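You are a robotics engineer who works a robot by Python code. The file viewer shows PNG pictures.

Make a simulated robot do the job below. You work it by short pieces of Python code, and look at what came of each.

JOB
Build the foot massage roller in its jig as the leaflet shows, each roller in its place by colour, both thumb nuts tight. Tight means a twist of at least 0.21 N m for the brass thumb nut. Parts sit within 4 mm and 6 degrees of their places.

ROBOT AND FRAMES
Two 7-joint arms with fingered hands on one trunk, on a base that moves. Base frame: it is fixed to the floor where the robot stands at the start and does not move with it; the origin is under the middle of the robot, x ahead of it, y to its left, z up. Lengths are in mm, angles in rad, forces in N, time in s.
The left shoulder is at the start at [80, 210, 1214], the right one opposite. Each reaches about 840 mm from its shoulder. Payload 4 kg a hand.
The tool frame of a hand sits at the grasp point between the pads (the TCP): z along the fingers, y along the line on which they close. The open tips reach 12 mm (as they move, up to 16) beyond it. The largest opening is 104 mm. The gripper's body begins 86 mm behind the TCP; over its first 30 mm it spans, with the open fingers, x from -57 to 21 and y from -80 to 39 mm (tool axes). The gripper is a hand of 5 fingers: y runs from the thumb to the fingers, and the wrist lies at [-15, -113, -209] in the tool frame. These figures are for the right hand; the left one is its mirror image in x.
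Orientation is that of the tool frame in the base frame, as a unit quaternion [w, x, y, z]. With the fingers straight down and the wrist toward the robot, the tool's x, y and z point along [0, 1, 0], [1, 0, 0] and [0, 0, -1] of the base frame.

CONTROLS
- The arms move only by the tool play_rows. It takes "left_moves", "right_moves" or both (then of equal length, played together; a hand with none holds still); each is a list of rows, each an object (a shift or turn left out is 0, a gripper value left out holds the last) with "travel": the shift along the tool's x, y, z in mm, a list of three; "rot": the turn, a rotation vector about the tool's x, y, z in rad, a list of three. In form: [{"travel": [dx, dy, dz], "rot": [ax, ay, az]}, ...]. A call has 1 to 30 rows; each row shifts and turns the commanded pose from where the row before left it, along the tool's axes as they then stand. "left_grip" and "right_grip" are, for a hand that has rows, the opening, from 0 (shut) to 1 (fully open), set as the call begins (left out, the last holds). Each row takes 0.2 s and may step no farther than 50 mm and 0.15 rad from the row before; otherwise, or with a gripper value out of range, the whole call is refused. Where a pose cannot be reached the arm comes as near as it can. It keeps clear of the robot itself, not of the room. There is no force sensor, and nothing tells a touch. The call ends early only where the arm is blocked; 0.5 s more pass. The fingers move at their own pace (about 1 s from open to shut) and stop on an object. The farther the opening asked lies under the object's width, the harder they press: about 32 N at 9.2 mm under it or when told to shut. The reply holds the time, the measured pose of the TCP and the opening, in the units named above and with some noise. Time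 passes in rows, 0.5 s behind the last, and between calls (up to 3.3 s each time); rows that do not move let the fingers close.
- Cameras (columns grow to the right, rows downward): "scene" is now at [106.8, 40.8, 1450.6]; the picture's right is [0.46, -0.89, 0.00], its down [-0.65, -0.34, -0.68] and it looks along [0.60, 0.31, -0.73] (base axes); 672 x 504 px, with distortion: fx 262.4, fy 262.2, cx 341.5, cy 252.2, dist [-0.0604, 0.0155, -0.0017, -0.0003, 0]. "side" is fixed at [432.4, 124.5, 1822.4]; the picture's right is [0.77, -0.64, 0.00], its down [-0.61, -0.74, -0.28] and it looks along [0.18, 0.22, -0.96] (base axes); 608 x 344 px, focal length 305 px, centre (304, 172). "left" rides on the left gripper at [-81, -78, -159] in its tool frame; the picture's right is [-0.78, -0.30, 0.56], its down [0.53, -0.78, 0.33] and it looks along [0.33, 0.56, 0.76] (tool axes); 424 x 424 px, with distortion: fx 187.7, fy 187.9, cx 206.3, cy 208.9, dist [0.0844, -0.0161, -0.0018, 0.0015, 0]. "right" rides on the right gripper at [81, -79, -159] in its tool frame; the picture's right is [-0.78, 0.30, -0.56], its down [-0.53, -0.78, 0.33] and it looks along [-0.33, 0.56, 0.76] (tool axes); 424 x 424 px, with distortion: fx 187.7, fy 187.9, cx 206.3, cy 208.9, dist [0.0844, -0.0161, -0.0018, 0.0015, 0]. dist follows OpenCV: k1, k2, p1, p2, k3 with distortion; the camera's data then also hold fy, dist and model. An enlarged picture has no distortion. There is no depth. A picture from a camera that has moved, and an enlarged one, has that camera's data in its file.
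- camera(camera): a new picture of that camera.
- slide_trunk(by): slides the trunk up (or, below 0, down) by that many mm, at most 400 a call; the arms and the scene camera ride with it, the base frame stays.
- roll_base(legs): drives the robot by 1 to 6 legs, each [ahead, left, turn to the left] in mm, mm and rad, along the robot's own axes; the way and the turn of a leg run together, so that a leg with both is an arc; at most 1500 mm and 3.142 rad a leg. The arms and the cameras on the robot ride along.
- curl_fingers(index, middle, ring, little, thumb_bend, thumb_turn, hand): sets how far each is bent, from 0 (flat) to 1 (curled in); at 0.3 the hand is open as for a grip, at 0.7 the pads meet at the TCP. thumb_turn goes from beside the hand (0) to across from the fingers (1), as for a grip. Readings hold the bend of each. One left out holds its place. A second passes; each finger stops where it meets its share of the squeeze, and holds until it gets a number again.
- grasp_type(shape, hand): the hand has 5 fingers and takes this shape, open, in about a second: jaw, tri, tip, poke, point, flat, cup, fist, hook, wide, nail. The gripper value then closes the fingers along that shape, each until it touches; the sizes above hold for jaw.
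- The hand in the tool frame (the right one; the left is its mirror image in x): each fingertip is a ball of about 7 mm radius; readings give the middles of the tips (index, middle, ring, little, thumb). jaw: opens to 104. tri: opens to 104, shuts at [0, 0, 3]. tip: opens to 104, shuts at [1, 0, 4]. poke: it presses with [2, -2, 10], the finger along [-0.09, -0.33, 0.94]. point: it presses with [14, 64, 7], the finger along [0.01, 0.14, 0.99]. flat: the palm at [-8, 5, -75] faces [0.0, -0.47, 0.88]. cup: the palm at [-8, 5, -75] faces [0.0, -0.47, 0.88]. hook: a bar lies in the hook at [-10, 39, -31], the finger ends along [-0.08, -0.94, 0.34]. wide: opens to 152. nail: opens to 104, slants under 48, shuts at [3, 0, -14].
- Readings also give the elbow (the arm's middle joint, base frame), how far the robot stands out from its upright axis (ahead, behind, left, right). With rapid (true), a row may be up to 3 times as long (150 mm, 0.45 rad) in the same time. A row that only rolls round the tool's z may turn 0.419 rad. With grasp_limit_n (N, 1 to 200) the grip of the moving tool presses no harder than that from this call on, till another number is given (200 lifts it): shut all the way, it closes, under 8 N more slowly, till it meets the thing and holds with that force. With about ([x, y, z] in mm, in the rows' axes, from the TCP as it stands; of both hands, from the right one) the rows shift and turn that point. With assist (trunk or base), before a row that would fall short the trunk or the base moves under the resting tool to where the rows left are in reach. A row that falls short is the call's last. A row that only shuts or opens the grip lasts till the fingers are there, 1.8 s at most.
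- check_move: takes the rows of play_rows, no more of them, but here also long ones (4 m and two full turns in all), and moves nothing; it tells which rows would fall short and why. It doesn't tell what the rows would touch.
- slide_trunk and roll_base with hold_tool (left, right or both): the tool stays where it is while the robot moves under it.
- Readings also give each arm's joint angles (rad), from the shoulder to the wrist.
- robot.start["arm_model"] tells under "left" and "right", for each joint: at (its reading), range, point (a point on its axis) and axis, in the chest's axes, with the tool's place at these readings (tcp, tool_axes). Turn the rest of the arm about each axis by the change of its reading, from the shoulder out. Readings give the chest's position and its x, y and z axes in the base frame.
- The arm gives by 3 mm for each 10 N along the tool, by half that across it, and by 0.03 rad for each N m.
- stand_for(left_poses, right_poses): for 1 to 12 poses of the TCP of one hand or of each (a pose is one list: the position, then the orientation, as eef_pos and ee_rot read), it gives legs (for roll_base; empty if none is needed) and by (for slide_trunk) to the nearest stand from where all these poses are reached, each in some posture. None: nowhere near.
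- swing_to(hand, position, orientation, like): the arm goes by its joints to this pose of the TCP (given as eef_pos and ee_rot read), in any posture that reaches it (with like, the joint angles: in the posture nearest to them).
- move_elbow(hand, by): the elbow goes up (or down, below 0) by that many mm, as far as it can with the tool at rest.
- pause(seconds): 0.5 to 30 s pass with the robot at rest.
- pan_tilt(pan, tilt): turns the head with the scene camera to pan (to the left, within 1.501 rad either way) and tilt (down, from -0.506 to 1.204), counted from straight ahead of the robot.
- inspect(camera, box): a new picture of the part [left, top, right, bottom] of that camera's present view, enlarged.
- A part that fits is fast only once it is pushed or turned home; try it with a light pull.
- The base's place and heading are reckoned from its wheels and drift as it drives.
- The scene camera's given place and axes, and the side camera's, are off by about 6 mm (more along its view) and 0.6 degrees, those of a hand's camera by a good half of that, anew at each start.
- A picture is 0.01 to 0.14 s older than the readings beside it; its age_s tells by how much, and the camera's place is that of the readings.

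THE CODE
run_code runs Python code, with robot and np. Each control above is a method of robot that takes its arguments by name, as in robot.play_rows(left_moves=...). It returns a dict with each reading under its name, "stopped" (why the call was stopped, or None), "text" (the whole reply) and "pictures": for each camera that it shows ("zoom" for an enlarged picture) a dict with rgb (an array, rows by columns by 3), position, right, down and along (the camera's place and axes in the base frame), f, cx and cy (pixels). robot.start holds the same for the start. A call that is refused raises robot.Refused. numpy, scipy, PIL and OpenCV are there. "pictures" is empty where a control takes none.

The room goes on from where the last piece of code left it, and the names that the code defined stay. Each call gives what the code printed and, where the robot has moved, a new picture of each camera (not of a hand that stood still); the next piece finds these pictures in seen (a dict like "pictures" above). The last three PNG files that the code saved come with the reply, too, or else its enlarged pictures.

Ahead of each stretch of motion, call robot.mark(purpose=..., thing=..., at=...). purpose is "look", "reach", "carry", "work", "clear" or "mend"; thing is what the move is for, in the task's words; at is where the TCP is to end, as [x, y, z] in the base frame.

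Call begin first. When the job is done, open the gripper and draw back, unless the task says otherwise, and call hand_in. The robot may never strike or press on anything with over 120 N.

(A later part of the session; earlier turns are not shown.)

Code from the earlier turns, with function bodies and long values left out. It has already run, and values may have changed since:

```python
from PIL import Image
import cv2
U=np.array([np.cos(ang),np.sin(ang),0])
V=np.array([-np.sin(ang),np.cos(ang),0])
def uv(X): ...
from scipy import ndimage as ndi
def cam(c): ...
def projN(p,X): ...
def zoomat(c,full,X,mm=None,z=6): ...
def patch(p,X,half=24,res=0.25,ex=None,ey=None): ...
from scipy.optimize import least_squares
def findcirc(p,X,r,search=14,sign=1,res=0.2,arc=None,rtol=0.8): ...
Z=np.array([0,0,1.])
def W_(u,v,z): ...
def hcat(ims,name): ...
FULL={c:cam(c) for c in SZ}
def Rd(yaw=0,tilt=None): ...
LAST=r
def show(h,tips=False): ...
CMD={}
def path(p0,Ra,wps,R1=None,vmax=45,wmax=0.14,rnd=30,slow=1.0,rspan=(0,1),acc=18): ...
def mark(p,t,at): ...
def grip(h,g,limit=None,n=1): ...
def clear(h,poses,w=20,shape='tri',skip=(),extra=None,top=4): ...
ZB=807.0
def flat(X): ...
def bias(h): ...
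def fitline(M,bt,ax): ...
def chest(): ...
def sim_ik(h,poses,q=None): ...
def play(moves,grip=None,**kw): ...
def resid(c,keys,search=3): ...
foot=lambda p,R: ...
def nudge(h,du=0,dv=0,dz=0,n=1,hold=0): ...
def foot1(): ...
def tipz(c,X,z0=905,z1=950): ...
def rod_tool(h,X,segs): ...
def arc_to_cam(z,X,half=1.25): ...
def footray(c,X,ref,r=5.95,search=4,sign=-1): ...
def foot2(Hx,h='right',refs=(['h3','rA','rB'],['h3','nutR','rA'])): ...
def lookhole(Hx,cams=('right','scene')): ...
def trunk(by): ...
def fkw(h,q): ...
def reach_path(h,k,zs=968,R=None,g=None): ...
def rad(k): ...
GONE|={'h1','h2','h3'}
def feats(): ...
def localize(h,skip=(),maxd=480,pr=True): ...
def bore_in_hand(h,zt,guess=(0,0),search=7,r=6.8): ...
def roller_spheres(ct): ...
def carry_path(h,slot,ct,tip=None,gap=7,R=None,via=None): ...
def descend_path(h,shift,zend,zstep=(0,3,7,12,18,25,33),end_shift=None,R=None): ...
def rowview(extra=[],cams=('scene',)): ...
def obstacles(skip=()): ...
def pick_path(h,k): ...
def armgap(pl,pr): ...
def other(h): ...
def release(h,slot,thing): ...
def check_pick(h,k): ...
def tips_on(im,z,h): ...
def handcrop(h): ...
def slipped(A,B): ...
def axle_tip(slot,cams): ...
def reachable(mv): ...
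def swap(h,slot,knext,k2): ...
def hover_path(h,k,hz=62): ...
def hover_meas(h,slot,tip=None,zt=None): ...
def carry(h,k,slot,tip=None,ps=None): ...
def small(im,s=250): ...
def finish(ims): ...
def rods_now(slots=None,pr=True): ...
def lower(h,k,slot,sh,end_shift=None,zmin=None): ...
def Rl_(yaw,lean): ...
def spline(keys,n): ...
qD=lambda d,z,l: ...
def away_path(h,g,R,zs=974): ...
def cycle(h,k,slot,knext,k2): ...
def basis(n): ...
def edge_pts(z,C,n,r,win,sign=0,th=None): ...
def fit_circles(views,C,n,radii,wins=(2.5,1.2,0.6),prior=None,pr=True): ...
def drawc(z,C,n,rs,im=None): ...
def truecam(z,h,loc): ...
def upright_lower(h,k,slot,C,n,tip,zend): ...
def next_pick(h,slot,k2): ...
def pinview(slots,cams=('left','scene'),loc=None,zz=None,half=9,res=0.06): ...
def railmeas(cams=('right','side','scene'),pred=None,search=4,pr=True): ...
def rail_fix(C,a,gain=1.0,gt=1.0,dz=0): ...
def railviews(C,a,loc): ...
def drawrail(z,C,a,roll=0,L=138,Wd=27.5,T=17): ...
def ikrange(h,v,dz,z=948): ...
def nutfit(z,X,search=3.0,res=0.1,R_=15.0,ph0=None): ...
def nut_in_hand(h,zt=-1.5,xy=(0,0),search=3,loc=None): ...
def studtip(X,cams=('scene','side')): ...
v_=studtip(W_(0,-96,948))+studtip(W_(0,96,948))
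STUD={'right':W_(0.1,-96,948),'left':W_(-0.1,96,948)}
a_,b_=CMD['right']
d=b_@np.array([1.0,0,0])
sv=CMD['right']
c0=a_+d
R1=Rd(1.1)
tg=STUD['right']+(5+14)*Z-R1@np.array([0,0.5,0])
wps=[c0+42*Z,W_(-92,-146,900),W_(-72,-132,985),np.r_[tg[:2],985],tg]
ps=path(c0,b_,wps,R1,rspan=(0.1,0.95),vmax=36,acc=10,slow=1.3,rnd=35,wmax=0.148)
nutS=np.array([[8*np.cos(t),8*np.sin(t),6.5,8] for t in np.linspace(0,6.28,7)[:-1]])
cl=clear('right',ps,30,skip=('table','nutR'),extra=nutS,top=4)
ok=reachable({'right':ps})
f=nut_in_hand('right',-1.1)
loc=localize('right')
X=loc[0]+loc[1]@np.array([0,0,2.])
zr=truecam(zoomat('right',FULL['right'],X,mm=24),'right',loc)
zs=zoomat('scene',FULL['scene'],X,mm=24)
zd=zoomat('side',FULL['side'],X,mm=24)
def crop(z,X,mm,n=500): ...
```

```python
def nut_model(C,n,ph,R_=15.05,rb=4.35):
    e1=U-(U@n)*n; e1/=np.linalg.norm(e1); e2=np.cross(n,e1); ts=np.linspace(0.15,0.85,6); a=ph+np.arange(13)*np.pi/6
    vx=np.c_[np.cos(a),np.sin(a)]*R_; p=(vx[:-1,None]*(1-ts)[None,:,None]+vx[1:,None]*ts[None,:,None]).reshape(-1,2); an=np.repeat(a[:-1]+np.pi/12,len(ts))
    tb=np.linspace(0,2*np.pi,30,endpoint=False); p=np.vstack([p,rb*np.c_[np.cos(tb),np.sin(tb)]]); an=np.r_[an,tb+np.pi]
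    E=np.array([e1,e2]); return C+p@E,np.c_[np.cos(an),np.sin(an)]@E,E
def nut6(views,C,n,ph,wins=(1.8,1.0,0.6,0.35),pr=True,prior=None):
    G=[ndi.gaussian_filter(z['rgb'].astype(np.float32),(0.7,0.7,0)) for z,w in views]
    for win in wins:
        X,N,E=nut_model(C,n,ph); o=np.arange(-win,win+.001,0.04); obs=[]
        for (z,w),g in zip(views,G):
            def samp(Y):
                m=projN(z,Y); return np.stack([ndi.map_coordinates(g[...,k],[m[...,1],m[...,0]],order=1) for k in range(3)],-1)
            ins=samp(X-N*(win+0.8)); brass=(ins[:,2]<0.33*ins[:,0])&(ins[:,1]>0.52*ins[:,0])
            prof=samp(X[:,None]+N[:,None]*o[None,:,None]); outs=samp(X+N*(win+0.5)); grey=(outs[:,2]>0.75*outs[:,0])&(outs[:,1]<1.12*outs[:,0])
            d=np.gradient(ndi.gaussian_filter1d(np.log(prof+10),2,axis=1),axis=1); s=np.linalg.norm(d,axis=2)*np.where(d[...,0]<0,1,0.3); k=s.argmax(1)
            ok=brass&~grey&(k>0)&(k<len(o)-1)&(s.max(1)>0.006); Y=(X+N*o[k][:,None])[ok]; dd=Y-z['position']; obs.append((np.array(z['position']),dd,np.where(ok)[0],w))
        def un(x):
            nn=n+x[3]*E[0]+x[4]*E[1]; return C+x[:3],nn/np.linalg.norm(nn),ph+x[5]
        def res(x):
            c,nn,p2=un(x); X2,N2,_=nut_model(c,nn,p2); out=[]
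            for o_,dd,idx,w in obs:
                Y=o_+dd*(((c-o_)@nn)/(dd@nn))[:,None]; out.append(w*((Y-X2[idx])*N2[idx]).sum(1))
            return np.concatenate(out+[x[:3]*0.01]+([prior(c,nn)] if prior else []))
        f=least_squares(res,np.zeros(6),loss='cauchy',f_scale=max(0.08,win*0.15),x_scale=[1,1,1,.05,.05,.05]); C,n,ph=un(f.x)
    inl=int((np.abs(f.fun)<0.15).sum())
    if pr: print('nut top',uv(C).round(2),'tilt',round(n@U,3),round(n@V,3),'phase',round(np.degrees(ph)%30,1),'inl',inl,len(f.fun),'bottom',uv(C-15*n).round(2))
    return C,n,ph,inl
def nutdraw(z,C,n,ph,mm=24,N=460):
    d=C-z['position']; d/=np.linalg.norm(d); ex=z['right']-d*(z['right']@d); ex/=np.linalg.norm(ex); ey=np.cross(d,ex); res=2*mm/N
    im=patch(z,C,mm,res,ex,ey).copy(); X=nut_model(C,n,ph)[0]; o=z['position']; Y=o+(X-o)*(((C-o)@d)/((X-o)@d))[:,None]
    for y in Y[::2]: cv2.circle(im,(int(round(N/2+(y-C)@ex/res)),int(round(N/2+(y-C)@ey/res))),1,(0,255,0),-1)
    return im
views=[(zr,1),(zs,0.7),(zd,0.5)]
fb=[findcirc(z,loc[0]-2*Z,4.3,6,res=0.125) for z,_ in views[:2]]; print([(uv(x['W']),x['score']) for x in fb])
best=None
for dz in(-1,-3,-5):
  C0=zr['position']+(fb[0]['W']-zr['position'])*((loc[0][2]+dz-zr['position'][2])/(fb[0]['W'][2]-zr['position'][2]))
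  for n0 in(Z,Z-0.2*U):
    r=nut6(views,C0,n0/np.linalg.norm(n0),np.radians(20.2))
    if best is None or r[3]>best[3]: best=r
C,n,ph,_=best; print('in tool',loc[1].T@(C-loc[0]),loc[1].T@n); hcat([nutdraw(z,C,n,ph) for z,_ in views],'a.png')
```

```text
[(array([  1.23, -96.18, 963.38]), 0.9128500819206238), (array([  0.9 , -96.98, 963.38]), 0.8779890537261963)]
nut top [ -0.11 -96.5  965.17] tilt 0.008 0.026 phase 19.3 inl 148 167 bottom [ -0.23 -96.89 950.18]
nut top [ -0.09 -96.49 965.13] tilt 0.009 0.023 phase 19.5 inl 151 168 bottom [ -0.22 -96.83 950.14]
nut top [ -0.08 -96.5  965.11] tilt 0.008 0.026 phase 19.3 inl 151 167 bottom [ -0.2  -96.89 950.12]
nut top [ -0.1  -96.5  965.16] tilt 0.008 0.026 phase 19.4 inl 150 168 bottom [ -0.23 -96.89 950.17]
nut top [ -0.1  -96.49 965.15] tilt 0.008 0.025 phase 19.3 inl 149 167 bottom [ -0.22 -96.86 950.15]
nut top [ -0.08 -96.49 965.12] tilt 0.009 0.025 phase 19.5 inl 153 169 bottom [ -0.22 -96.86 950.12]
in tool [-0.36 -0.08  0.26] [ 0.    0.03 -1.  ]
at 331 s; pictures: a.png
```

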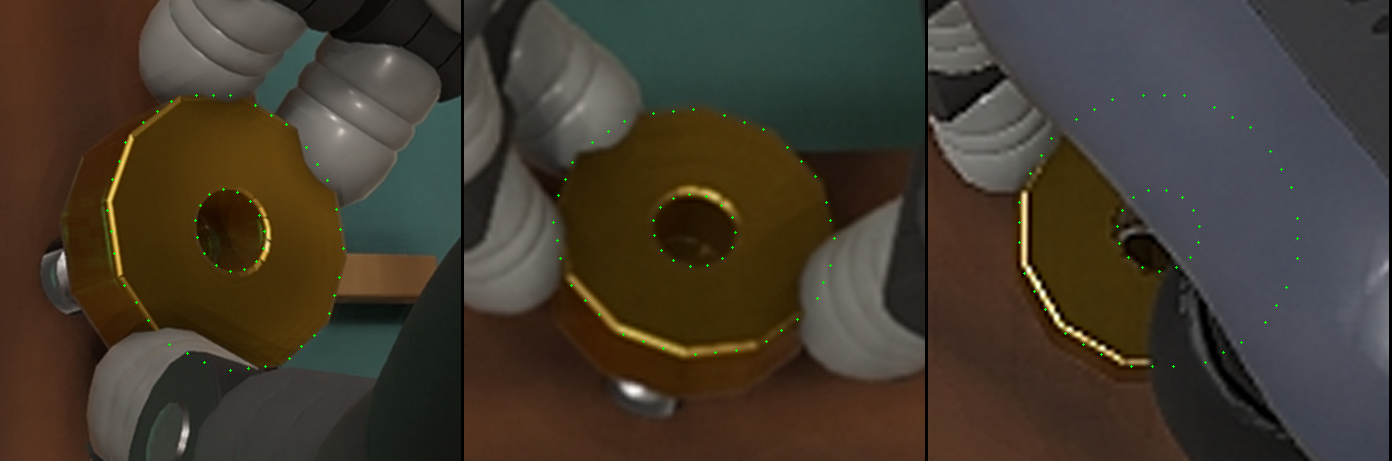

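```python
def nutmeas(h,C,n=Z,ph=None,cams=('scene','side'),draw=True,wins=(2.5,1.2,0.6,0.35)):
    loc=localize(h,pr=False); views=[(truecam(zoomat(h,FULL[h],C,mm=24),h,loc),1)]
    for c in cams:
        FULL[c]=cam(c); z=zoomat(c,FULL[c],C,mm=24)
        if z is not None: views.append((z,0.7 if c=='scene' else 0.5))
    z=views[0][0]; f=nutfit(z,C,search=5,res=0.15); best=None
    for dz in(0,-3,3):
        C0=z['position']+(f['W']-z['position'])*((C[2]+dz-z['position'][2])/(C[2]-z['position'][2]))
        if dz and np.linalg.norm(flat(C0-C))>np.linalg.norm(flat(f['W']-C))+0.5: continue
        r=nut6(views,C0,n,np.radians(f['ph']),wins=wins,pr=False)
        if best is None or r[3]>best[3]: best=r
    C,n,ph,inl=best; yaw=np.degrees(np.arctan2(loc[1][:,1]@V,loc[1][:,1]@U))
    print('nut top',uv(C).round(2),'tilt',round(n@U,3),round(n@V,3),'phase',round(np.degrees(ph)%30,1),'inl',inl,'bottom',uv(C-15*n).round(2),'in tool',(loc[1].T@(C-loc[0])).round(2),'hand yaw',round(yaw,2),'flat vs y',round((np.degrees(ph)+30-yaw)%30-15,1))
    if draw: hcat([nutdraw(z,C,n,ph) for z,_ in views],'a.png')
    return C,n,ph,loc
a_,b_=CMD['right']; d=0.15*U+0.55*V
mark('work','right thumb nut onto its post',a_-6*Z)
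play({'right':[(a_+d*0.6-0.5*Z,b_),(a_+d-1.5*Z,b_),(a_+d-3.5*Z,b_),(a_+d-5.5*Z,b_),(a_+d-7*Z,b_)]}); show('right',True); print(bias('right'))
C,n,ph,loc=nutmeas('right',STUD['right']+12*Z)
```

```text
t=332.2 right uvz=[  0.72 -95.18 957.  ] yaw=1.101 tilt(u,v)=[0. 0.] w=19.8 elbow=[-296. -200. 1011.] q=[ 0.05  0.24 -0.07  1.83  0.59 -1.72 -0.93] chestz=1304.0
   tips [[9.1, 18.3, 4.0], [-9.7, 17.1, 3.1], [-25.1, -4.2, -64.6], [-37.5, -5.5, -70.2], [-0.2, -19.0, 3.1]] bend [0.61, 0.63, 1.0, 1.0, 0.63, 1.0]
[-0.49 -0.87  3.  ]
nut top [ -0.53 -95.44 957.69] tilt -0.011 0.036 phase 20.0 inl 170 bottom [ -0.36 -95.98 942.7 ] in tool [ 0.52 -1.72 -0.49] hand yaw 63.13 flat vs y 1.9
at 332 s; pictures: scene, right, side, a.png
```

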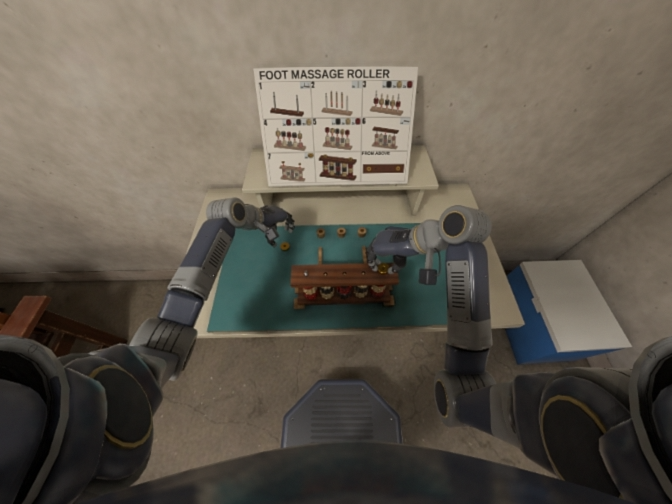

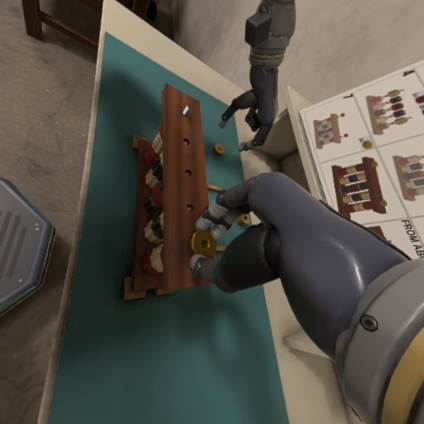

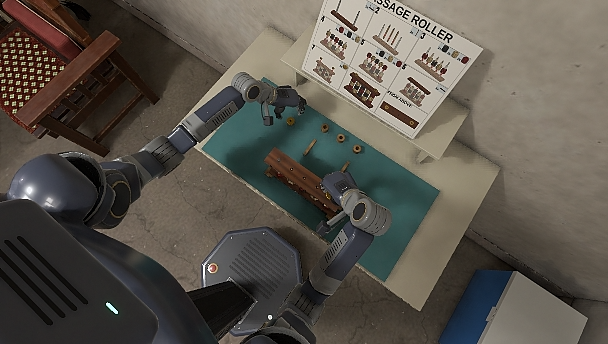

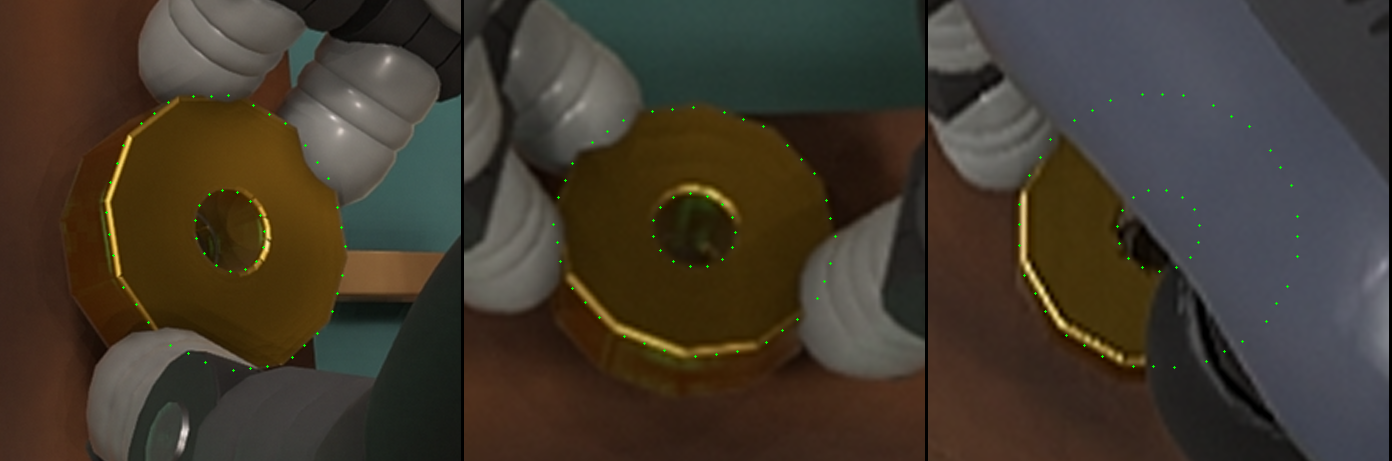

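```python
a_,b_=CMD['right']
play({'right':[(a_-1.5*Z,b_),(a_-3*Z,b_)]}); show('right',True); print(bias('right'))
C,n,ph,loc=nutmeas('right',C-1.5*Z)
```

```text
t=333.1 right uvz=[ -0.36 -96.13 956.6 ] yaw=1.099 tilt(u,v)=[0. 0.] w=20.0 elbow=[-298. -198. 1007.] q=[ 0.06  0.23 -0.07  1.83  0.59 -1.71 -0.93] chestz=1304.0
   tips [[7.8, 17.7, 4.3], [-9.7, 17.1, 3.1], [-24.9, -4.0, -65.1], [-37.5, -5.5, -70.2], [0.2, -20.6, 2.7]] bend [0.62, 0.63, 1.0, 1.0, 0.63, 1.0]
[0.31 0.33 0.4 ]
nut top [ -0.71 -96.   955.92] tilt -0.019 0.036 phase 18.9 inl 164 bottom [ -0.42 -96.53 940.93] in tool [ 0.92 -0.94  0.03] hand yaw 63.04 flat vs y 0.9
at 333 s; pictures: scene, side, a.png
```

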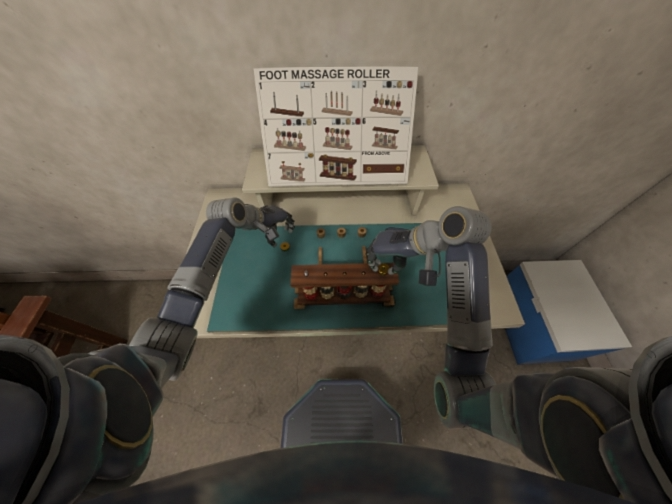

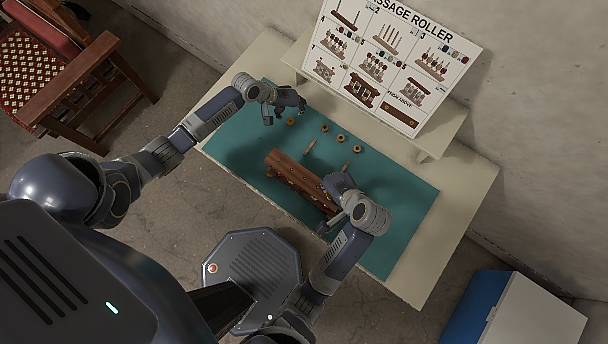

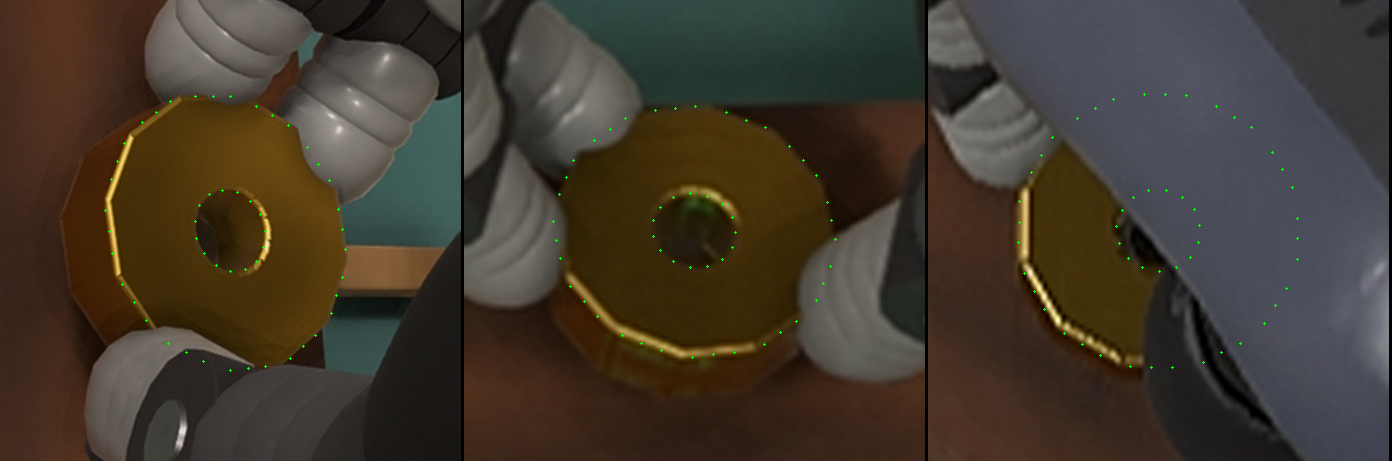

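```python
def yaw_of(R): return np.arctan2(R[:,1]@V,R[:,1]@U)
YAW={'right':1.1}
def ramp(total,wmax=0.33,acc=0.15):
    n=1
    while True:
        k=np.arange(n); m=wmax/acc; w=np.minimum(np.minimum((k+1)/m,(n-k)/m),1); w=w/w.sum()*abs(total)
        if w.max()<=wmax+1e-9 and w[0]<=acc*1.02: return np.cumsum(w)*np.sign(total)
        n+=1
def stroke(h,y1,dz=0,wmax=0.3,acc=0.14,pre=[],xy=None):
    a,b=CMD[h] if not pre else pre[-1]; y0=YAW[h]; r=ramp(y1-y0,wmax,acc); d=dz*Z+(0 if xy is None else flat(xy-a))
    return list(pre)+[(a+d*x/(y1-y0),Rd(y0+x)) for x in r]
a_,b_=CMD['right']; print(uv(a_))
ps=stroke('right',-0.9,dz=-0.5,wmax=0.26,acc=0.1,pre=[(a_-2*Z,b_)])
print(len(ps),clear('right',ps,24,skip=('table','postR'),top=3),armgap([CMD['left']],ps),reachable({'right':ps}))
mark('work','right thumb nut',ps[-1][0])
try:
    play({'right':ps}); YAW['right']=-0.9
except robot.Refused as e: print('refused',e)
show('right',True); print(bias('right'))
C,n,ph,loc=nutmeas('right',C-1.0*Z)
```

```text
[  0.02 -95.9  957.  ]
11 [('toprail', (9.5, 9, [0.0, -19.0, 3.0])), ('a3', (22.6, 0, [9.0, 19.0, 3.0])), ('st_postR', (29.0, 9, [0.0, -19.0, 3.0]))] 118 True
t=335.7 right uvz=[ -0.68 -96.56 953.9 ] yaw=-0.899 tilt(u,v)=[0.22 0.05] w=20.1 elbow=[-283. -182. 1011.] q=[-0.38  0.27 -0.3   1.79 -0.62 -1.94  1.28] chestz=1304.0
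   tips [[9.4, 17.7, 3.6], [-7.5, 16.8, 3.5], [-25.7, -4.2, -65.0], [-37.5, -5.5, -70.2], [0.0, -19.3, 2.4]] bend [0.61, 0.62, 1.0, 1.0, 0.62, 1.0]
[0.51 0.83 0.6 ]
nut top [  0.13 -95.44 954.53] tilt -0.016 -0.018 phase 28.4 inl 69 bottom [  0.37 -95.18 939.54] in tool [ 2.36 -1.09 -0.37] hand yaw -51.42 flat vs y 4.8
at 336 s; pictures: scene, right, side, a.png
```

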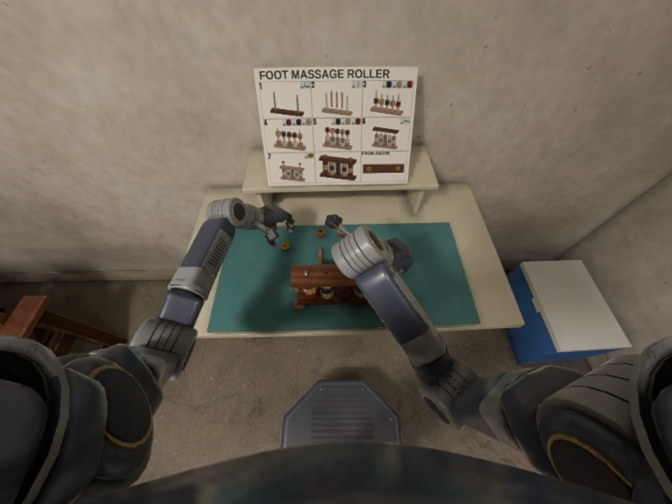

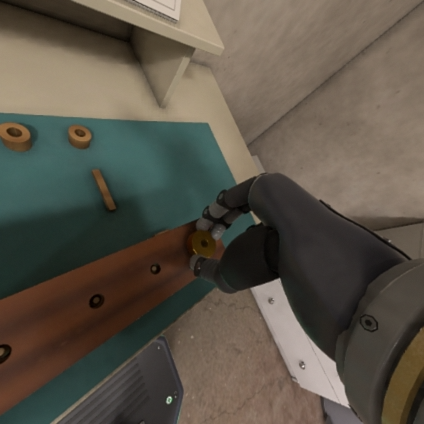

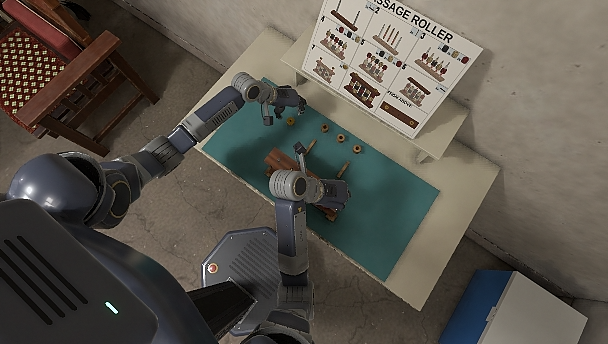

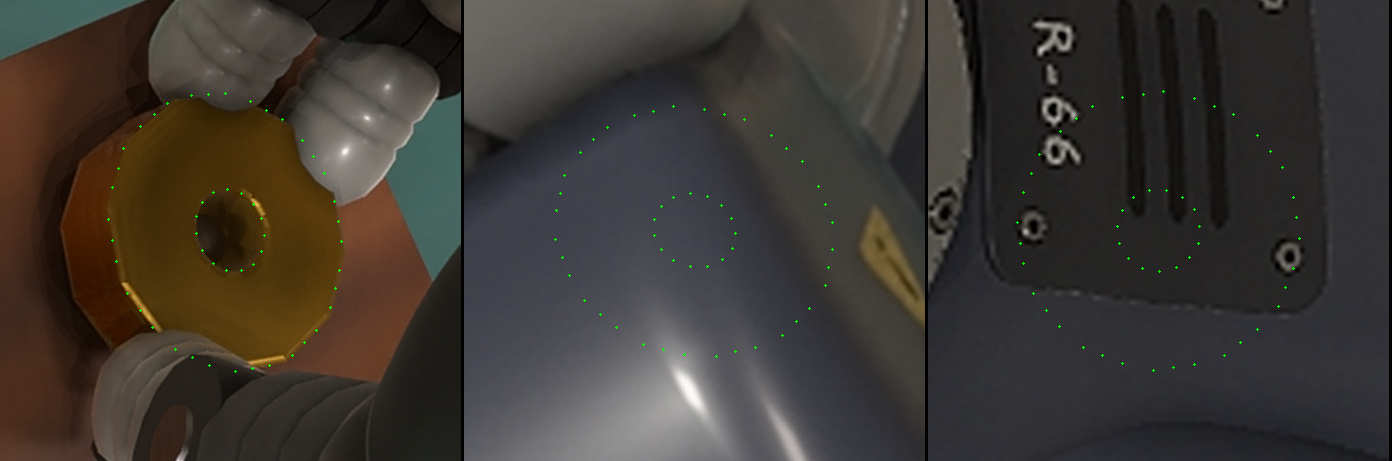

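```python
def back(h,y1,ztcp=None,op=0.42):
    a,b=CMD[h]; dz=0 if ztcp is None else ztcp-a[2]
    ps=stroke(h,y1,dz=dz,wmax=0.40,acc=0.17)
    cl=clear(h,ps,104*op,skip=('table','postR','postL'),top=2); gap=armgap(*([ps,[CMD['right']]] if h=='left' else [[CMD['left']],ps])); assert cl[0][1][0]>0.5 and gap>30 and reachable({h:ps}),(cl,gap)
    mark('work',h+' thumb nut',ps[-1][0]); play({h:[(a,b)]*2+ps},{h:op}); YAW[h]=y1; show(h)
_nutmeas=nutmeas
def nut_on(h,zguess,cams=('scene','side'),draw=True,save='a.png'):
    """nut on its stud: height of the top and phase"""
    S=STUD[h]; loc=localize(h,pr=False); C=np.r_[S[:2],zguess]; views=[(truecam(zoomat(h,FULL[h],C,mm=24),h,loc),1)]
    for c in cams:
        FULL[c]=cam(c); z=zoomat(c,FULL[c],C,mm=24)
        if z is not None: views.append((z,0.7 if c=='scene' else 0.5))
    z=views[0][0]; f=nutfit(z,C,search=5,res=0.15); o=z['position']; d=f['W']-o; t=(flat(S-o)@flat(d))/(flat(d)@flat(d)); C0=o+t*d
    pri=lambda c,nn:np.r_[(c-S)[:2]*0.5,nn[:2]*8]
    C,n,ph,inl=nut6(views,C0,Z,np.radians(f['ph']),wins=(1.2,0.6,0.35),pr=False,prior=pri); yaw=np.degrees(yaw_of(loc[1]))
    print('nut top',uv(C).round(2),'tilt',round(n@U,3),round(n@V,3),'phase',round(np.degrees(ph)%30,1),'inl',inl,'in tool',(loc[1].T@(C-loc[0])).round(2),'hand yaw',round(yaw,2),'flat vs y',round((np.degrees(ph)+30-yaw)%30-15,1))
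    ims=[nutdraw(z,C,n,ph) for z,_ in views]
    if draw: hcat(ims,save)
    return dict(C=C,n=n,ph=ph,loc=loc,ims=ims,yaw=np.radians(yaw),inl=inl)
m=nut_on('right',954,cams=())
def flat_yaw(ph,near): return near+((ph+np.pi/12-near+np.pi/12)%(np.pi/6)-np.pi/12)
y1=flat_yaw(m['ph'],2.25); print(y1)
back('right',y1)
m=nut_on('right',m['C'][2])
```

```text
nut top [  0.03 -95.99 953.77] tilt -0.016 -0.008 phase 28.2 inl 71 in tool [ 1.94 -0.73  0.4 ] hand yaw -51.42 flat vs y 4.7
2.3256037349044334
t=340.2 right uvz=[  0.44 -95.83 953.5 ] yaw=2.327 tilt(u,v)=[0. 0.] w=41.8 elbow=[-178. -277. 1069.] q=[ 0.35  0.72 -0.74  1.29  1.14 -2.02 -1.73] chestz=1304.2
nut top [  0.03 -95.63 952.82] tilt 0.011 0.004 phase 28.6 inl 116 in tool [ 0.43 -0.2   0.62] hand yaw 133.44 flat vs y 0.1
at 340 s; pictures: scene, right, side, a.png
```

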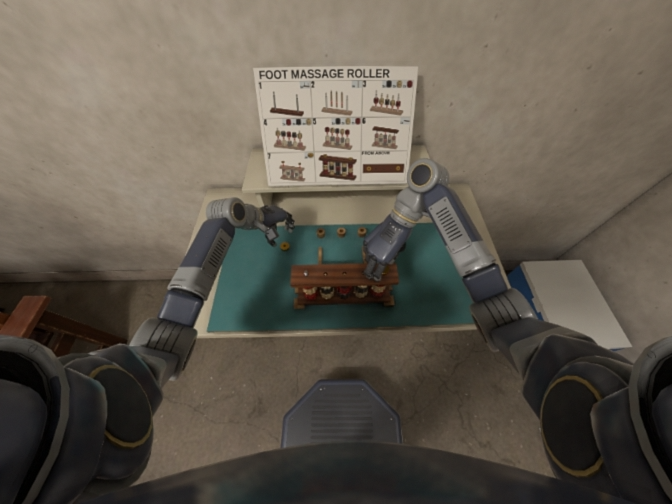

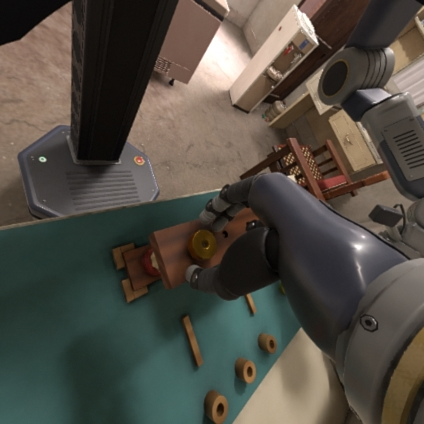

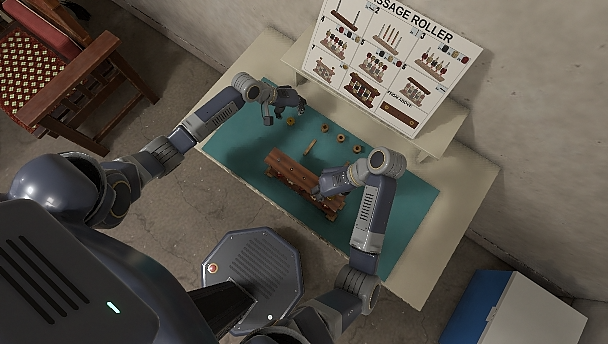

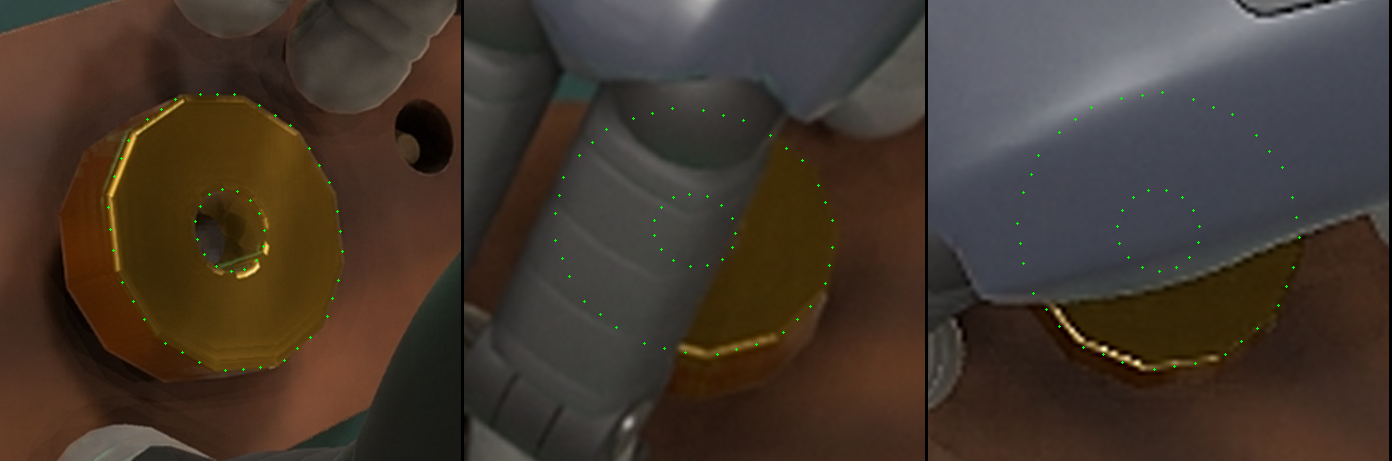

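```python
def turn(h,y1,limit=10,dz0=0,dz=-0.6,wmax=0.33,acc=0.13,g=0.0):
    a,b=CMD[h]; pre=[(a+dz0*Z,b)]*3
    ps=stroke(h,y1,dz=dz,wmax=wmax,acc=acc,pre=pre)
    cl=clear(h,ps,24,skip=('table','postR','postL'),top=2); gap=armgap(*([ps,[CMD['right']]] if h=='left' else [[CMD['left']],ps])); assert cl[0][1][0]>0.5 and gap>30 and reachable({h:ps}),(cl,gap)
    mark('work',h+' thumb nut',ps[-1][0]); play({h:ps},{h:g},grasp_limit_n=limit); YAW[h]=y1; show(h,True)
turn('right',-0.85,10,dz0=-2.0,dz=-0.7); print(bias('right'))
m=nut_on('right',952,cams=())
```

```text
t=343.6 right uvz=[ -0.22 -96.38 951.6 ] yaw=-0.856 tilt(u,v)=[0.22 0.05] w=21.1 elbow=[-268. -217. 1014.] q=[ 0.05  0.32 -0.82  1.8  -0.45 -1.98  1.37] chestz=1304.7
   tips [[8.0, 17.9, 4.0], [-8.8, 15.5, 3.9], [-25.3, -4.0, -64.8], [-37.4, -6.6, -70.8], [-0.7, -19.4, 2.7]] bend [0.62, 0.63, 1.0, 1.0, 0.62, 1.0]
[0.11 0.53 0.2 ]
nut top [  0.11 -96.06 952.53] tilt -0.001 -0.002 phase 5.7 inl 62 in tool [ 0.39 -0.95 -1.1 ] hand yaw -48.97 flat vs y 9.7
at 344 s; pictures: scene, right, side, a.png
```

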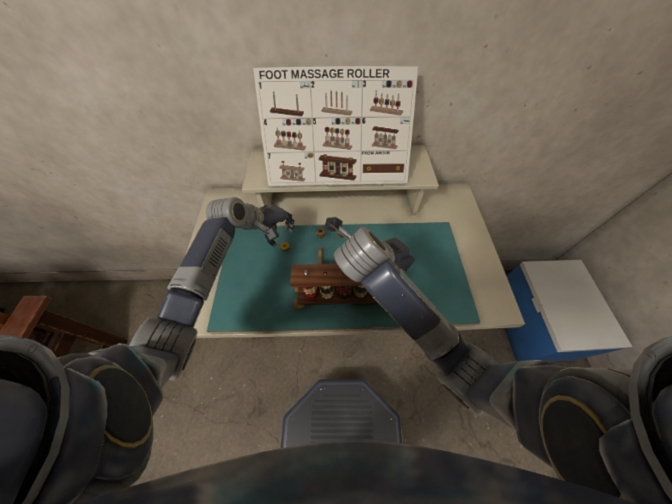

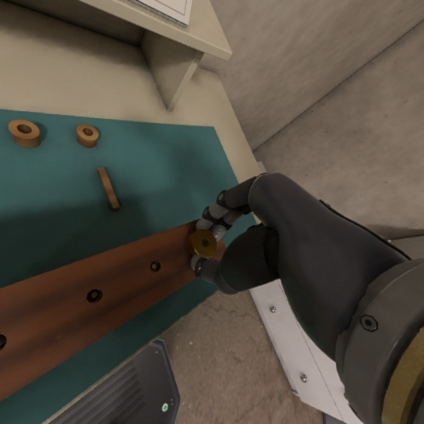

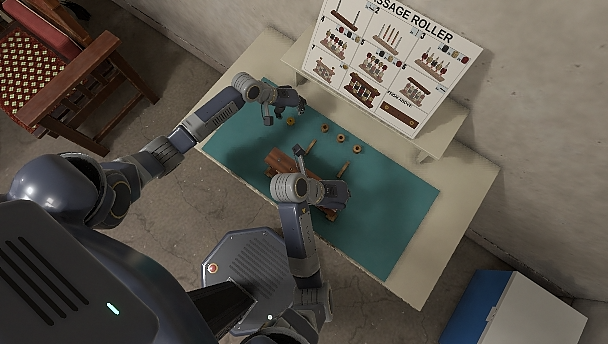

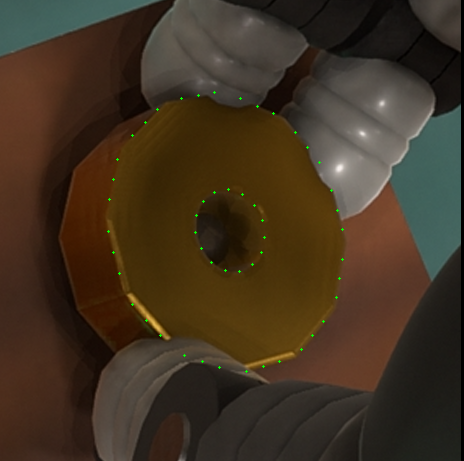

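```python
def cycle(h,m,y_hi,y_lo,limit=10,dz=-0.6,**kw):
    y1=flat_yaw(m['ph'],y_hi); back(h,y1,ztcp=m['C'][2]-1.4+ZB[h])
    m0=nut_on(h,m['C'][2],draw=False); turn(h,y_lo,limit,dz=dz,**kw); print('bias',bias(h))
    m1=nut_on(h,m['C'][2]+dz,cams=(),draw=False); hcat([m0['ims'][0],m0['ims'][1],m1['ims'][0]],'a.png'); return m1
ZB={'right':0.5,'left':0.5}
m=cycle('right',m,2.1,-0.85)
```

```text
t=347.1 right uvz=[ -1.36 -94.42 950.1 ] yaw=1.938 tilt(u,v)=[0.23 0.01] w=44.1 elbow=[-214. -283. 1049.] q=[ 0.47  0.59 -0.74  1.46  1.09 -1.87 -1.44] chestz=1305.2
nut top [  0.26 -95.75 953.1 ] tilt 0.002 -0.003 phase 5.6 inl 171 in tool [-1.11 -2.59 -2.84] hand yaw 111.11 flat vs y -0.5
t=351.2 right uvz=[  0.11 -95.12 949.8 ] yaw=-0.853 tilt(u,v)=[0.22 0.05] w=19.5 elbow=[-264. -217. 1015.] q=[ 0.06  0.33 -0.83  1.8  -0.45 -1.98  1.38] chestz=1304.7
   tips [[9.7, 14.8, 3.6], [-9.0, 16.5, 4.0], [-25.5, -3.9, -65.5], [-36.9, -5.6, -69.8], [-1.3, -19.9, 3.4]] bend [0.63, 0.62, 1.0, 1.0, 0.62, 1.0]
bias [ 0.11 -0.77  1.23]
nut top [ -0.12 -95.46 952.26] tilt -0.024 -0.01 phase 29.1 inl 67 in tool [ 0.56  0.2  -2.39] hand yaw -48.79 flat vs y 2.9
at 351 s; pictures: scene, side, a.png
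```

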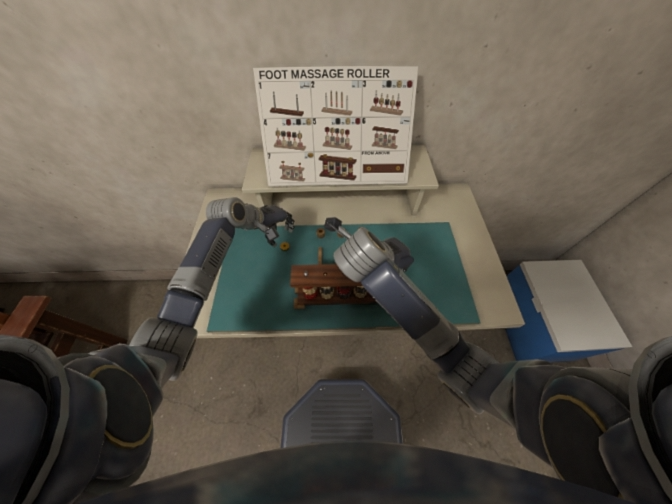

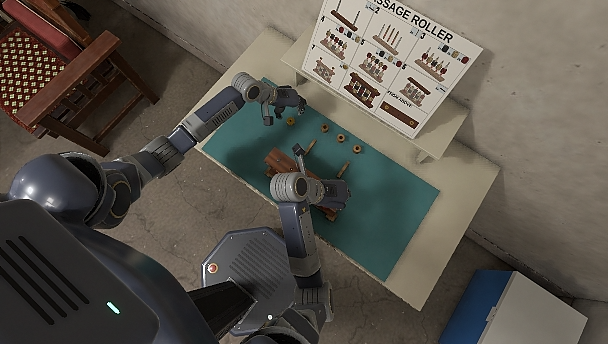

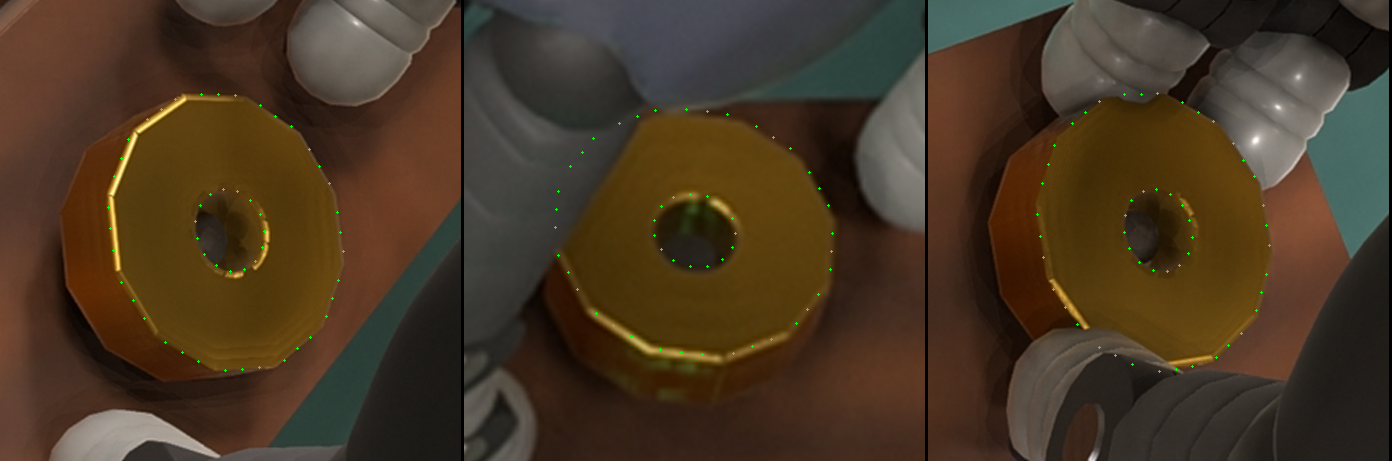

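```python
LOG=[]
def cycle(h,m,y_hi,y_lo,limit=10,dz=-0.6,**kw):
    y1=flat_yaw(m['ph'],y_hi); back(h,y1,ztcp=m['C'][2]-1.2+ZB[h])
    m0=nut_on(h,m['C'][2],draw=False); turn(h,y_lo,limit,dz=dz,**kw); print('bias',bias(h))
    m1=nut_on(h,m['C'][2]+dz,cams=(),draw=False); LOG.append((m0,m1)); return m1
def logview(k): 
    Image.fromarray(np.vstack([np.hstack([x[j]['ims'][0][60:400,50:410] for x in LOG[-k:]]) for j in(0,1)])).save('a.png')
ZB['right']=1.0
for i in range(2): m=cycle('right',m,2.05,-0.85)
logview(2)
```

```text
t=354.6 right uvz=[  1.26 -94.7  950.1 ] yaw=1.819 tilt(u,v)=[ 0.34 -0.  ] w=43.6 elbow=[-224. -283. 1045.] q=[ 0.5   0.56 -0.74  1.51  1.06 -1.83 -1.35] chestz=1304.3
nut top [  0.5  -95.76 951.17] tilt 0.005 -0.012 phase 28.9 inl 206 in tool [ 0.83 -0.55 -2.38] hand yaw 104.22 flat vs y -0.3
t=358.7 right uvz=[ -1.53 -96.24 950.2 ] yaw=-0.853 tilt(u,v)=[0.12 0.5 ] w=21.5 elbow=[-265. -222. 1017.] q=[ 0.08  0.33 -0.85  1.81 -0.44 -1.98  1.38] chestz=1303.1
   tips [[9.3, 16.8, 3.9], [-8.8, 16.9, 3.2], [-25.6, -5.7, -65.3], [-37.3, -5.8, -70.3], [-0.3, -20.2, 3.4]] bend [0.63, 0.64, 1.0, 1.0, 0.61, 1.0]
bias [1.41 0.73 1.26]
nut top [ -0.26 -96.31 950.37] tilt -0.01 -0.002 phase 24.7 inl 66 in tool [ 2.31 -0.24 -0.43] hand yaw -48.82 flat vs y -1.4
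t=362.3 right uvz=[ -0.32 -94.8  949.1 ] yaw=2.268 tilt(u,v)=[0.11 0.02] w=43.6 elbow=[-176. -310. 1084.] q=[ 0.48  0.78 -0.97  1.32  1.29 -1.89 -1.65] chestz=1303.6
nut top [  0.02 -95.64 951.33] tilt -0.0 -0.001 phase 24.9 inl 138 in tool [ 0.35 -0.53 -3.3 ] hand yaw 130.0 flat vs y -0.1
t=366.9 right uvz=[ -0.42 -95.19 948.6 ] yaw=-0.851 tilt(u,v)=[0.22 0.05] w=21.1 elbow=[-255. -231. 1021.] q=[ 0.18  0.37 -0.99  1.79 -0.38 -1.99  1.44] chestz=1305.0
   tips [[9.1, 15.1, 4.1], [-9.5, 17.1, 4.1], [-24.3, -4.9, -66.2], [-37.0, -4.7, -71.0], [0.6, -19.0, 3.5]] bend [0.63, 0.63, 1.0, 1.0, 0.6, 1.0]
bias [ 0.61 -0.57  0.97]
nut top [ -0.18 -95.16 951.38] tilt -0.025 -0.017 phase 4.4 inl 67 in tool [ 1.07 -0.83 -2.77] hand yaw -48.63 flat vs y 8.1
at 367 s; pictures: scene, side, a.png
```

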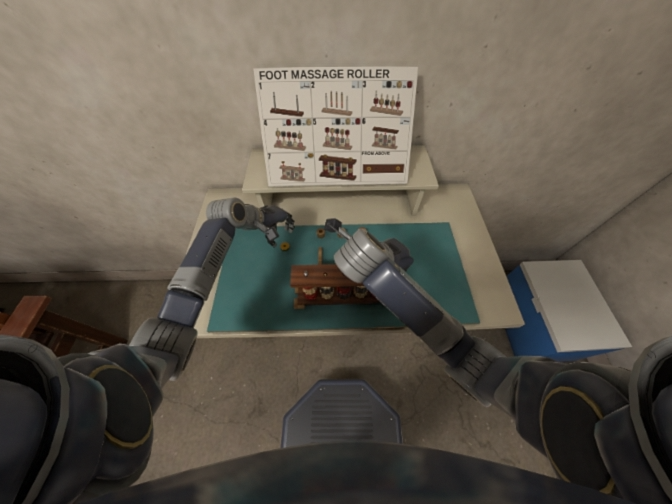

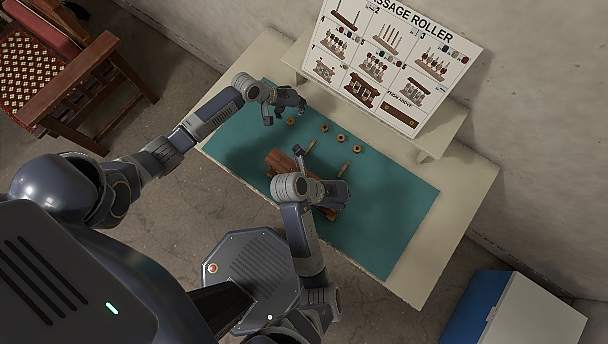

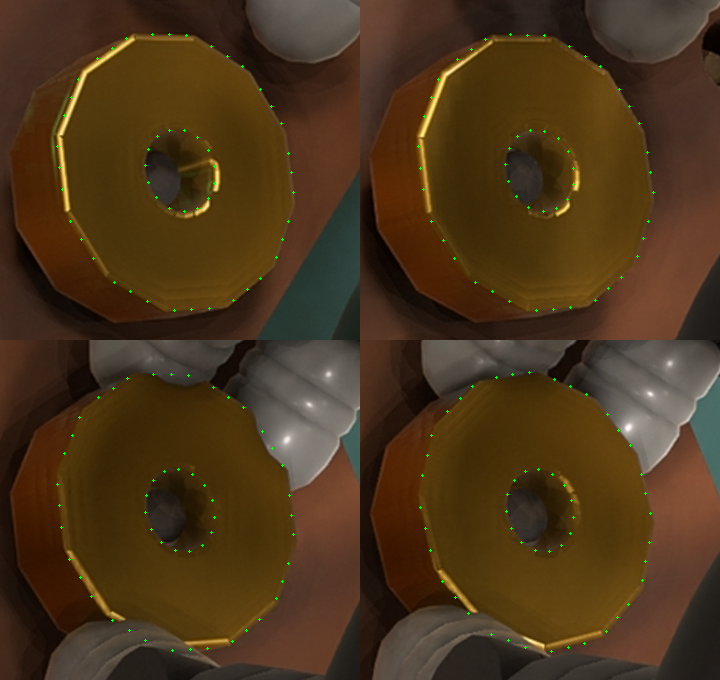

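```python
def stud_depth(h,m):
    C=m['C']; z=truecam(zoomat(h,FULL[h],C,mm=10),h,m['loc']); d=C-z['position']; e=flat(d)/np.linalg.norm(flat(d)); tn=np.linalg.norm(flat(d))/-d[2]; e2=np.cross(Z,e)
    res=0.04; im=patch(z,C,6,res,e,e2).astype(np.float32); c0=(im.shape[0]-1)//2
    pr=ndi.gaussian_filter1d(im[c0-20:c0+21].mean(0),2,axis=0); q=pr[:,2]/(pr[:,0]+1); xs=(np.arange(len(q))-c0)*res
    g=np.gradient(q); w=(xs>-2.5)&(xs<3.9); x=xs[w][g[w].argmin()]; w2=(xs>-5.2)&(xs<-3.3); xn=xs[w2][g[w2].argmax()]
    dep=(3.0-x)/tn; print('stud far edge',round(x,2),'near rim',round(xn,2),'depth',round(dep,2),'=> top',round(948+dep,2),'| by rim',round(948+(3.0-(x-xn-4.3))/tn,2)); return 948+dep,im.astype(np.uint8)
zt,im=stud_depth('right',m)
def cycle(h,m,y_hi,y_lo,limit=10,dz=-0.6,**kw):
    y1=flat_yaw(m['ph'],y_hi); back(h,y1,ztcp=m['zt']-1.2+ZB[h])
    m0=nut_on(h,m['zt'],draw=False); m0['zt'],_=stud_depth(h,m0); turn(h,y_lo,limit,dz=dz,**kw); print('bias',bias(h))
    m1=nut_on(h,m['zt']+dz,cams=(),draw=False); m1['zt'],_=stud_depth(h,m1); LOG.append((m0,m1)); return m1
m['zt']=zt; assert 950<zt<952
for i in range(2):
    m=cycle('right',m,2.1,-0.85)
logview(3)
```

```text
stud far edge 0.72 near rim -4.24 depth 3.13 => top 951.13 | by rim 951.21
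t=370.5 right uvz=[ -0.67 -94.19 949.3 ] yaw=1.911 tilt(u,v)=[0.33 0.36] w=44.5 elbow=[-210. -320. 1066.] q=[ 0.62  0.69 -1.01  1.47  1.25 -1.73 -1.36] chestz=1303.3
nut top [ -0.83 -95.5  950.9 ] tilt -0.005 -0.003 phase 4.1 inl 210 in tool [ 0.77 -1.72 -1.77] hand yaw 109.49 flat vs y -0.4
stud far edge 0.52 near rim -4.44 depth 3.38 => top 951.38 | by rim 951.19
t=374.8 right uvz=[ -2.41 -94.87 948.7 ] yaw=-0.853 tilt(u,v)=[ 0.47 -0.01] w=20.7 elbow=[-252. -234. 1022.] q=[ 0.2   0.38 -1.02  1.8  -0.37 -2.    1.46] chestz=1303.8
   tips [[9.3, 17.7, 4.0], [-8.3, 15.5, 4.1], [-25.4, -4.8, -64.4], [-37.3, -5.4, -70.2], [-1.0, -19.0, 2.5]] bend [0.62, 0.63, 1.0, 1.0, 0.62, 1.0]
bias [ 2.61 -0.37  1.63]
nut top [  0.07 -95.97 951.45] tilt -0.008 0.003 phase 0.1 inl 65 in tool [ 2.49  0.73 -1.94] hand yaw -48.76 flat vs y 3.9
stud far edge 1.04 near rim -4.48 depth 2.73 => top 950.73 | by rim 950.48
t=378.8 right uvz=[  0.37 -96.12 947.9 ] yaw=2.364 tilt(u,v)=[0.08 0.14] w=43.0 elbow=[-162. -324. 1105.] q=[ 0.5   0.87 -1.12  1.28  1.42 -1.83 -1.71] chestz=1303.7
nut top [ -0.08 -95.38 949.63] tilt 0.017 0.006 phase 1.2 inl 121 in tool [ 0.07  0.96 -2.64] hand yaw 135.53 flat vs y 0.7
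stud far edge 1.04 near rim -4.4 depth 2.65 => top 950.65 | by rim 950.52
t=383.2 right uvz=[ -1.13 -95.93 947.1 ] yaw=-0.850 tilt(u,v)=[0.45 0.1 ] w=20.1 elbow=[-250. -239. 1022.] q=[ 0.22  0.39 -1.04  1.8  -0.35 -2.    1.47] chestz=1303.3
   tips [[9.5, 16.7, 3.7], [-9.0, 16.3, 3.8], [-25.3, -4.6, -64.2], [-37.2, -4.8, -70.9], [-1.5, -19.9, 2.4]] bend [0.62, 0.63, 1.0, 1.0, 0.62, 1.0]
bias [1.11 0.33 2.83]
nut top [ -0.18 -95.79 949.37] tilt -0.024 -0.005 phase 0.5 inl 65 in tool [ 1.43 -0.85 -1.95] hand yaw -48.68 flat vs y 4.1
stud far edge 1.6 near rim -4.28 depth 1.95 => top 949.95 | by rim 949.97
at 383 s; pictures: scene, side, a.png
```

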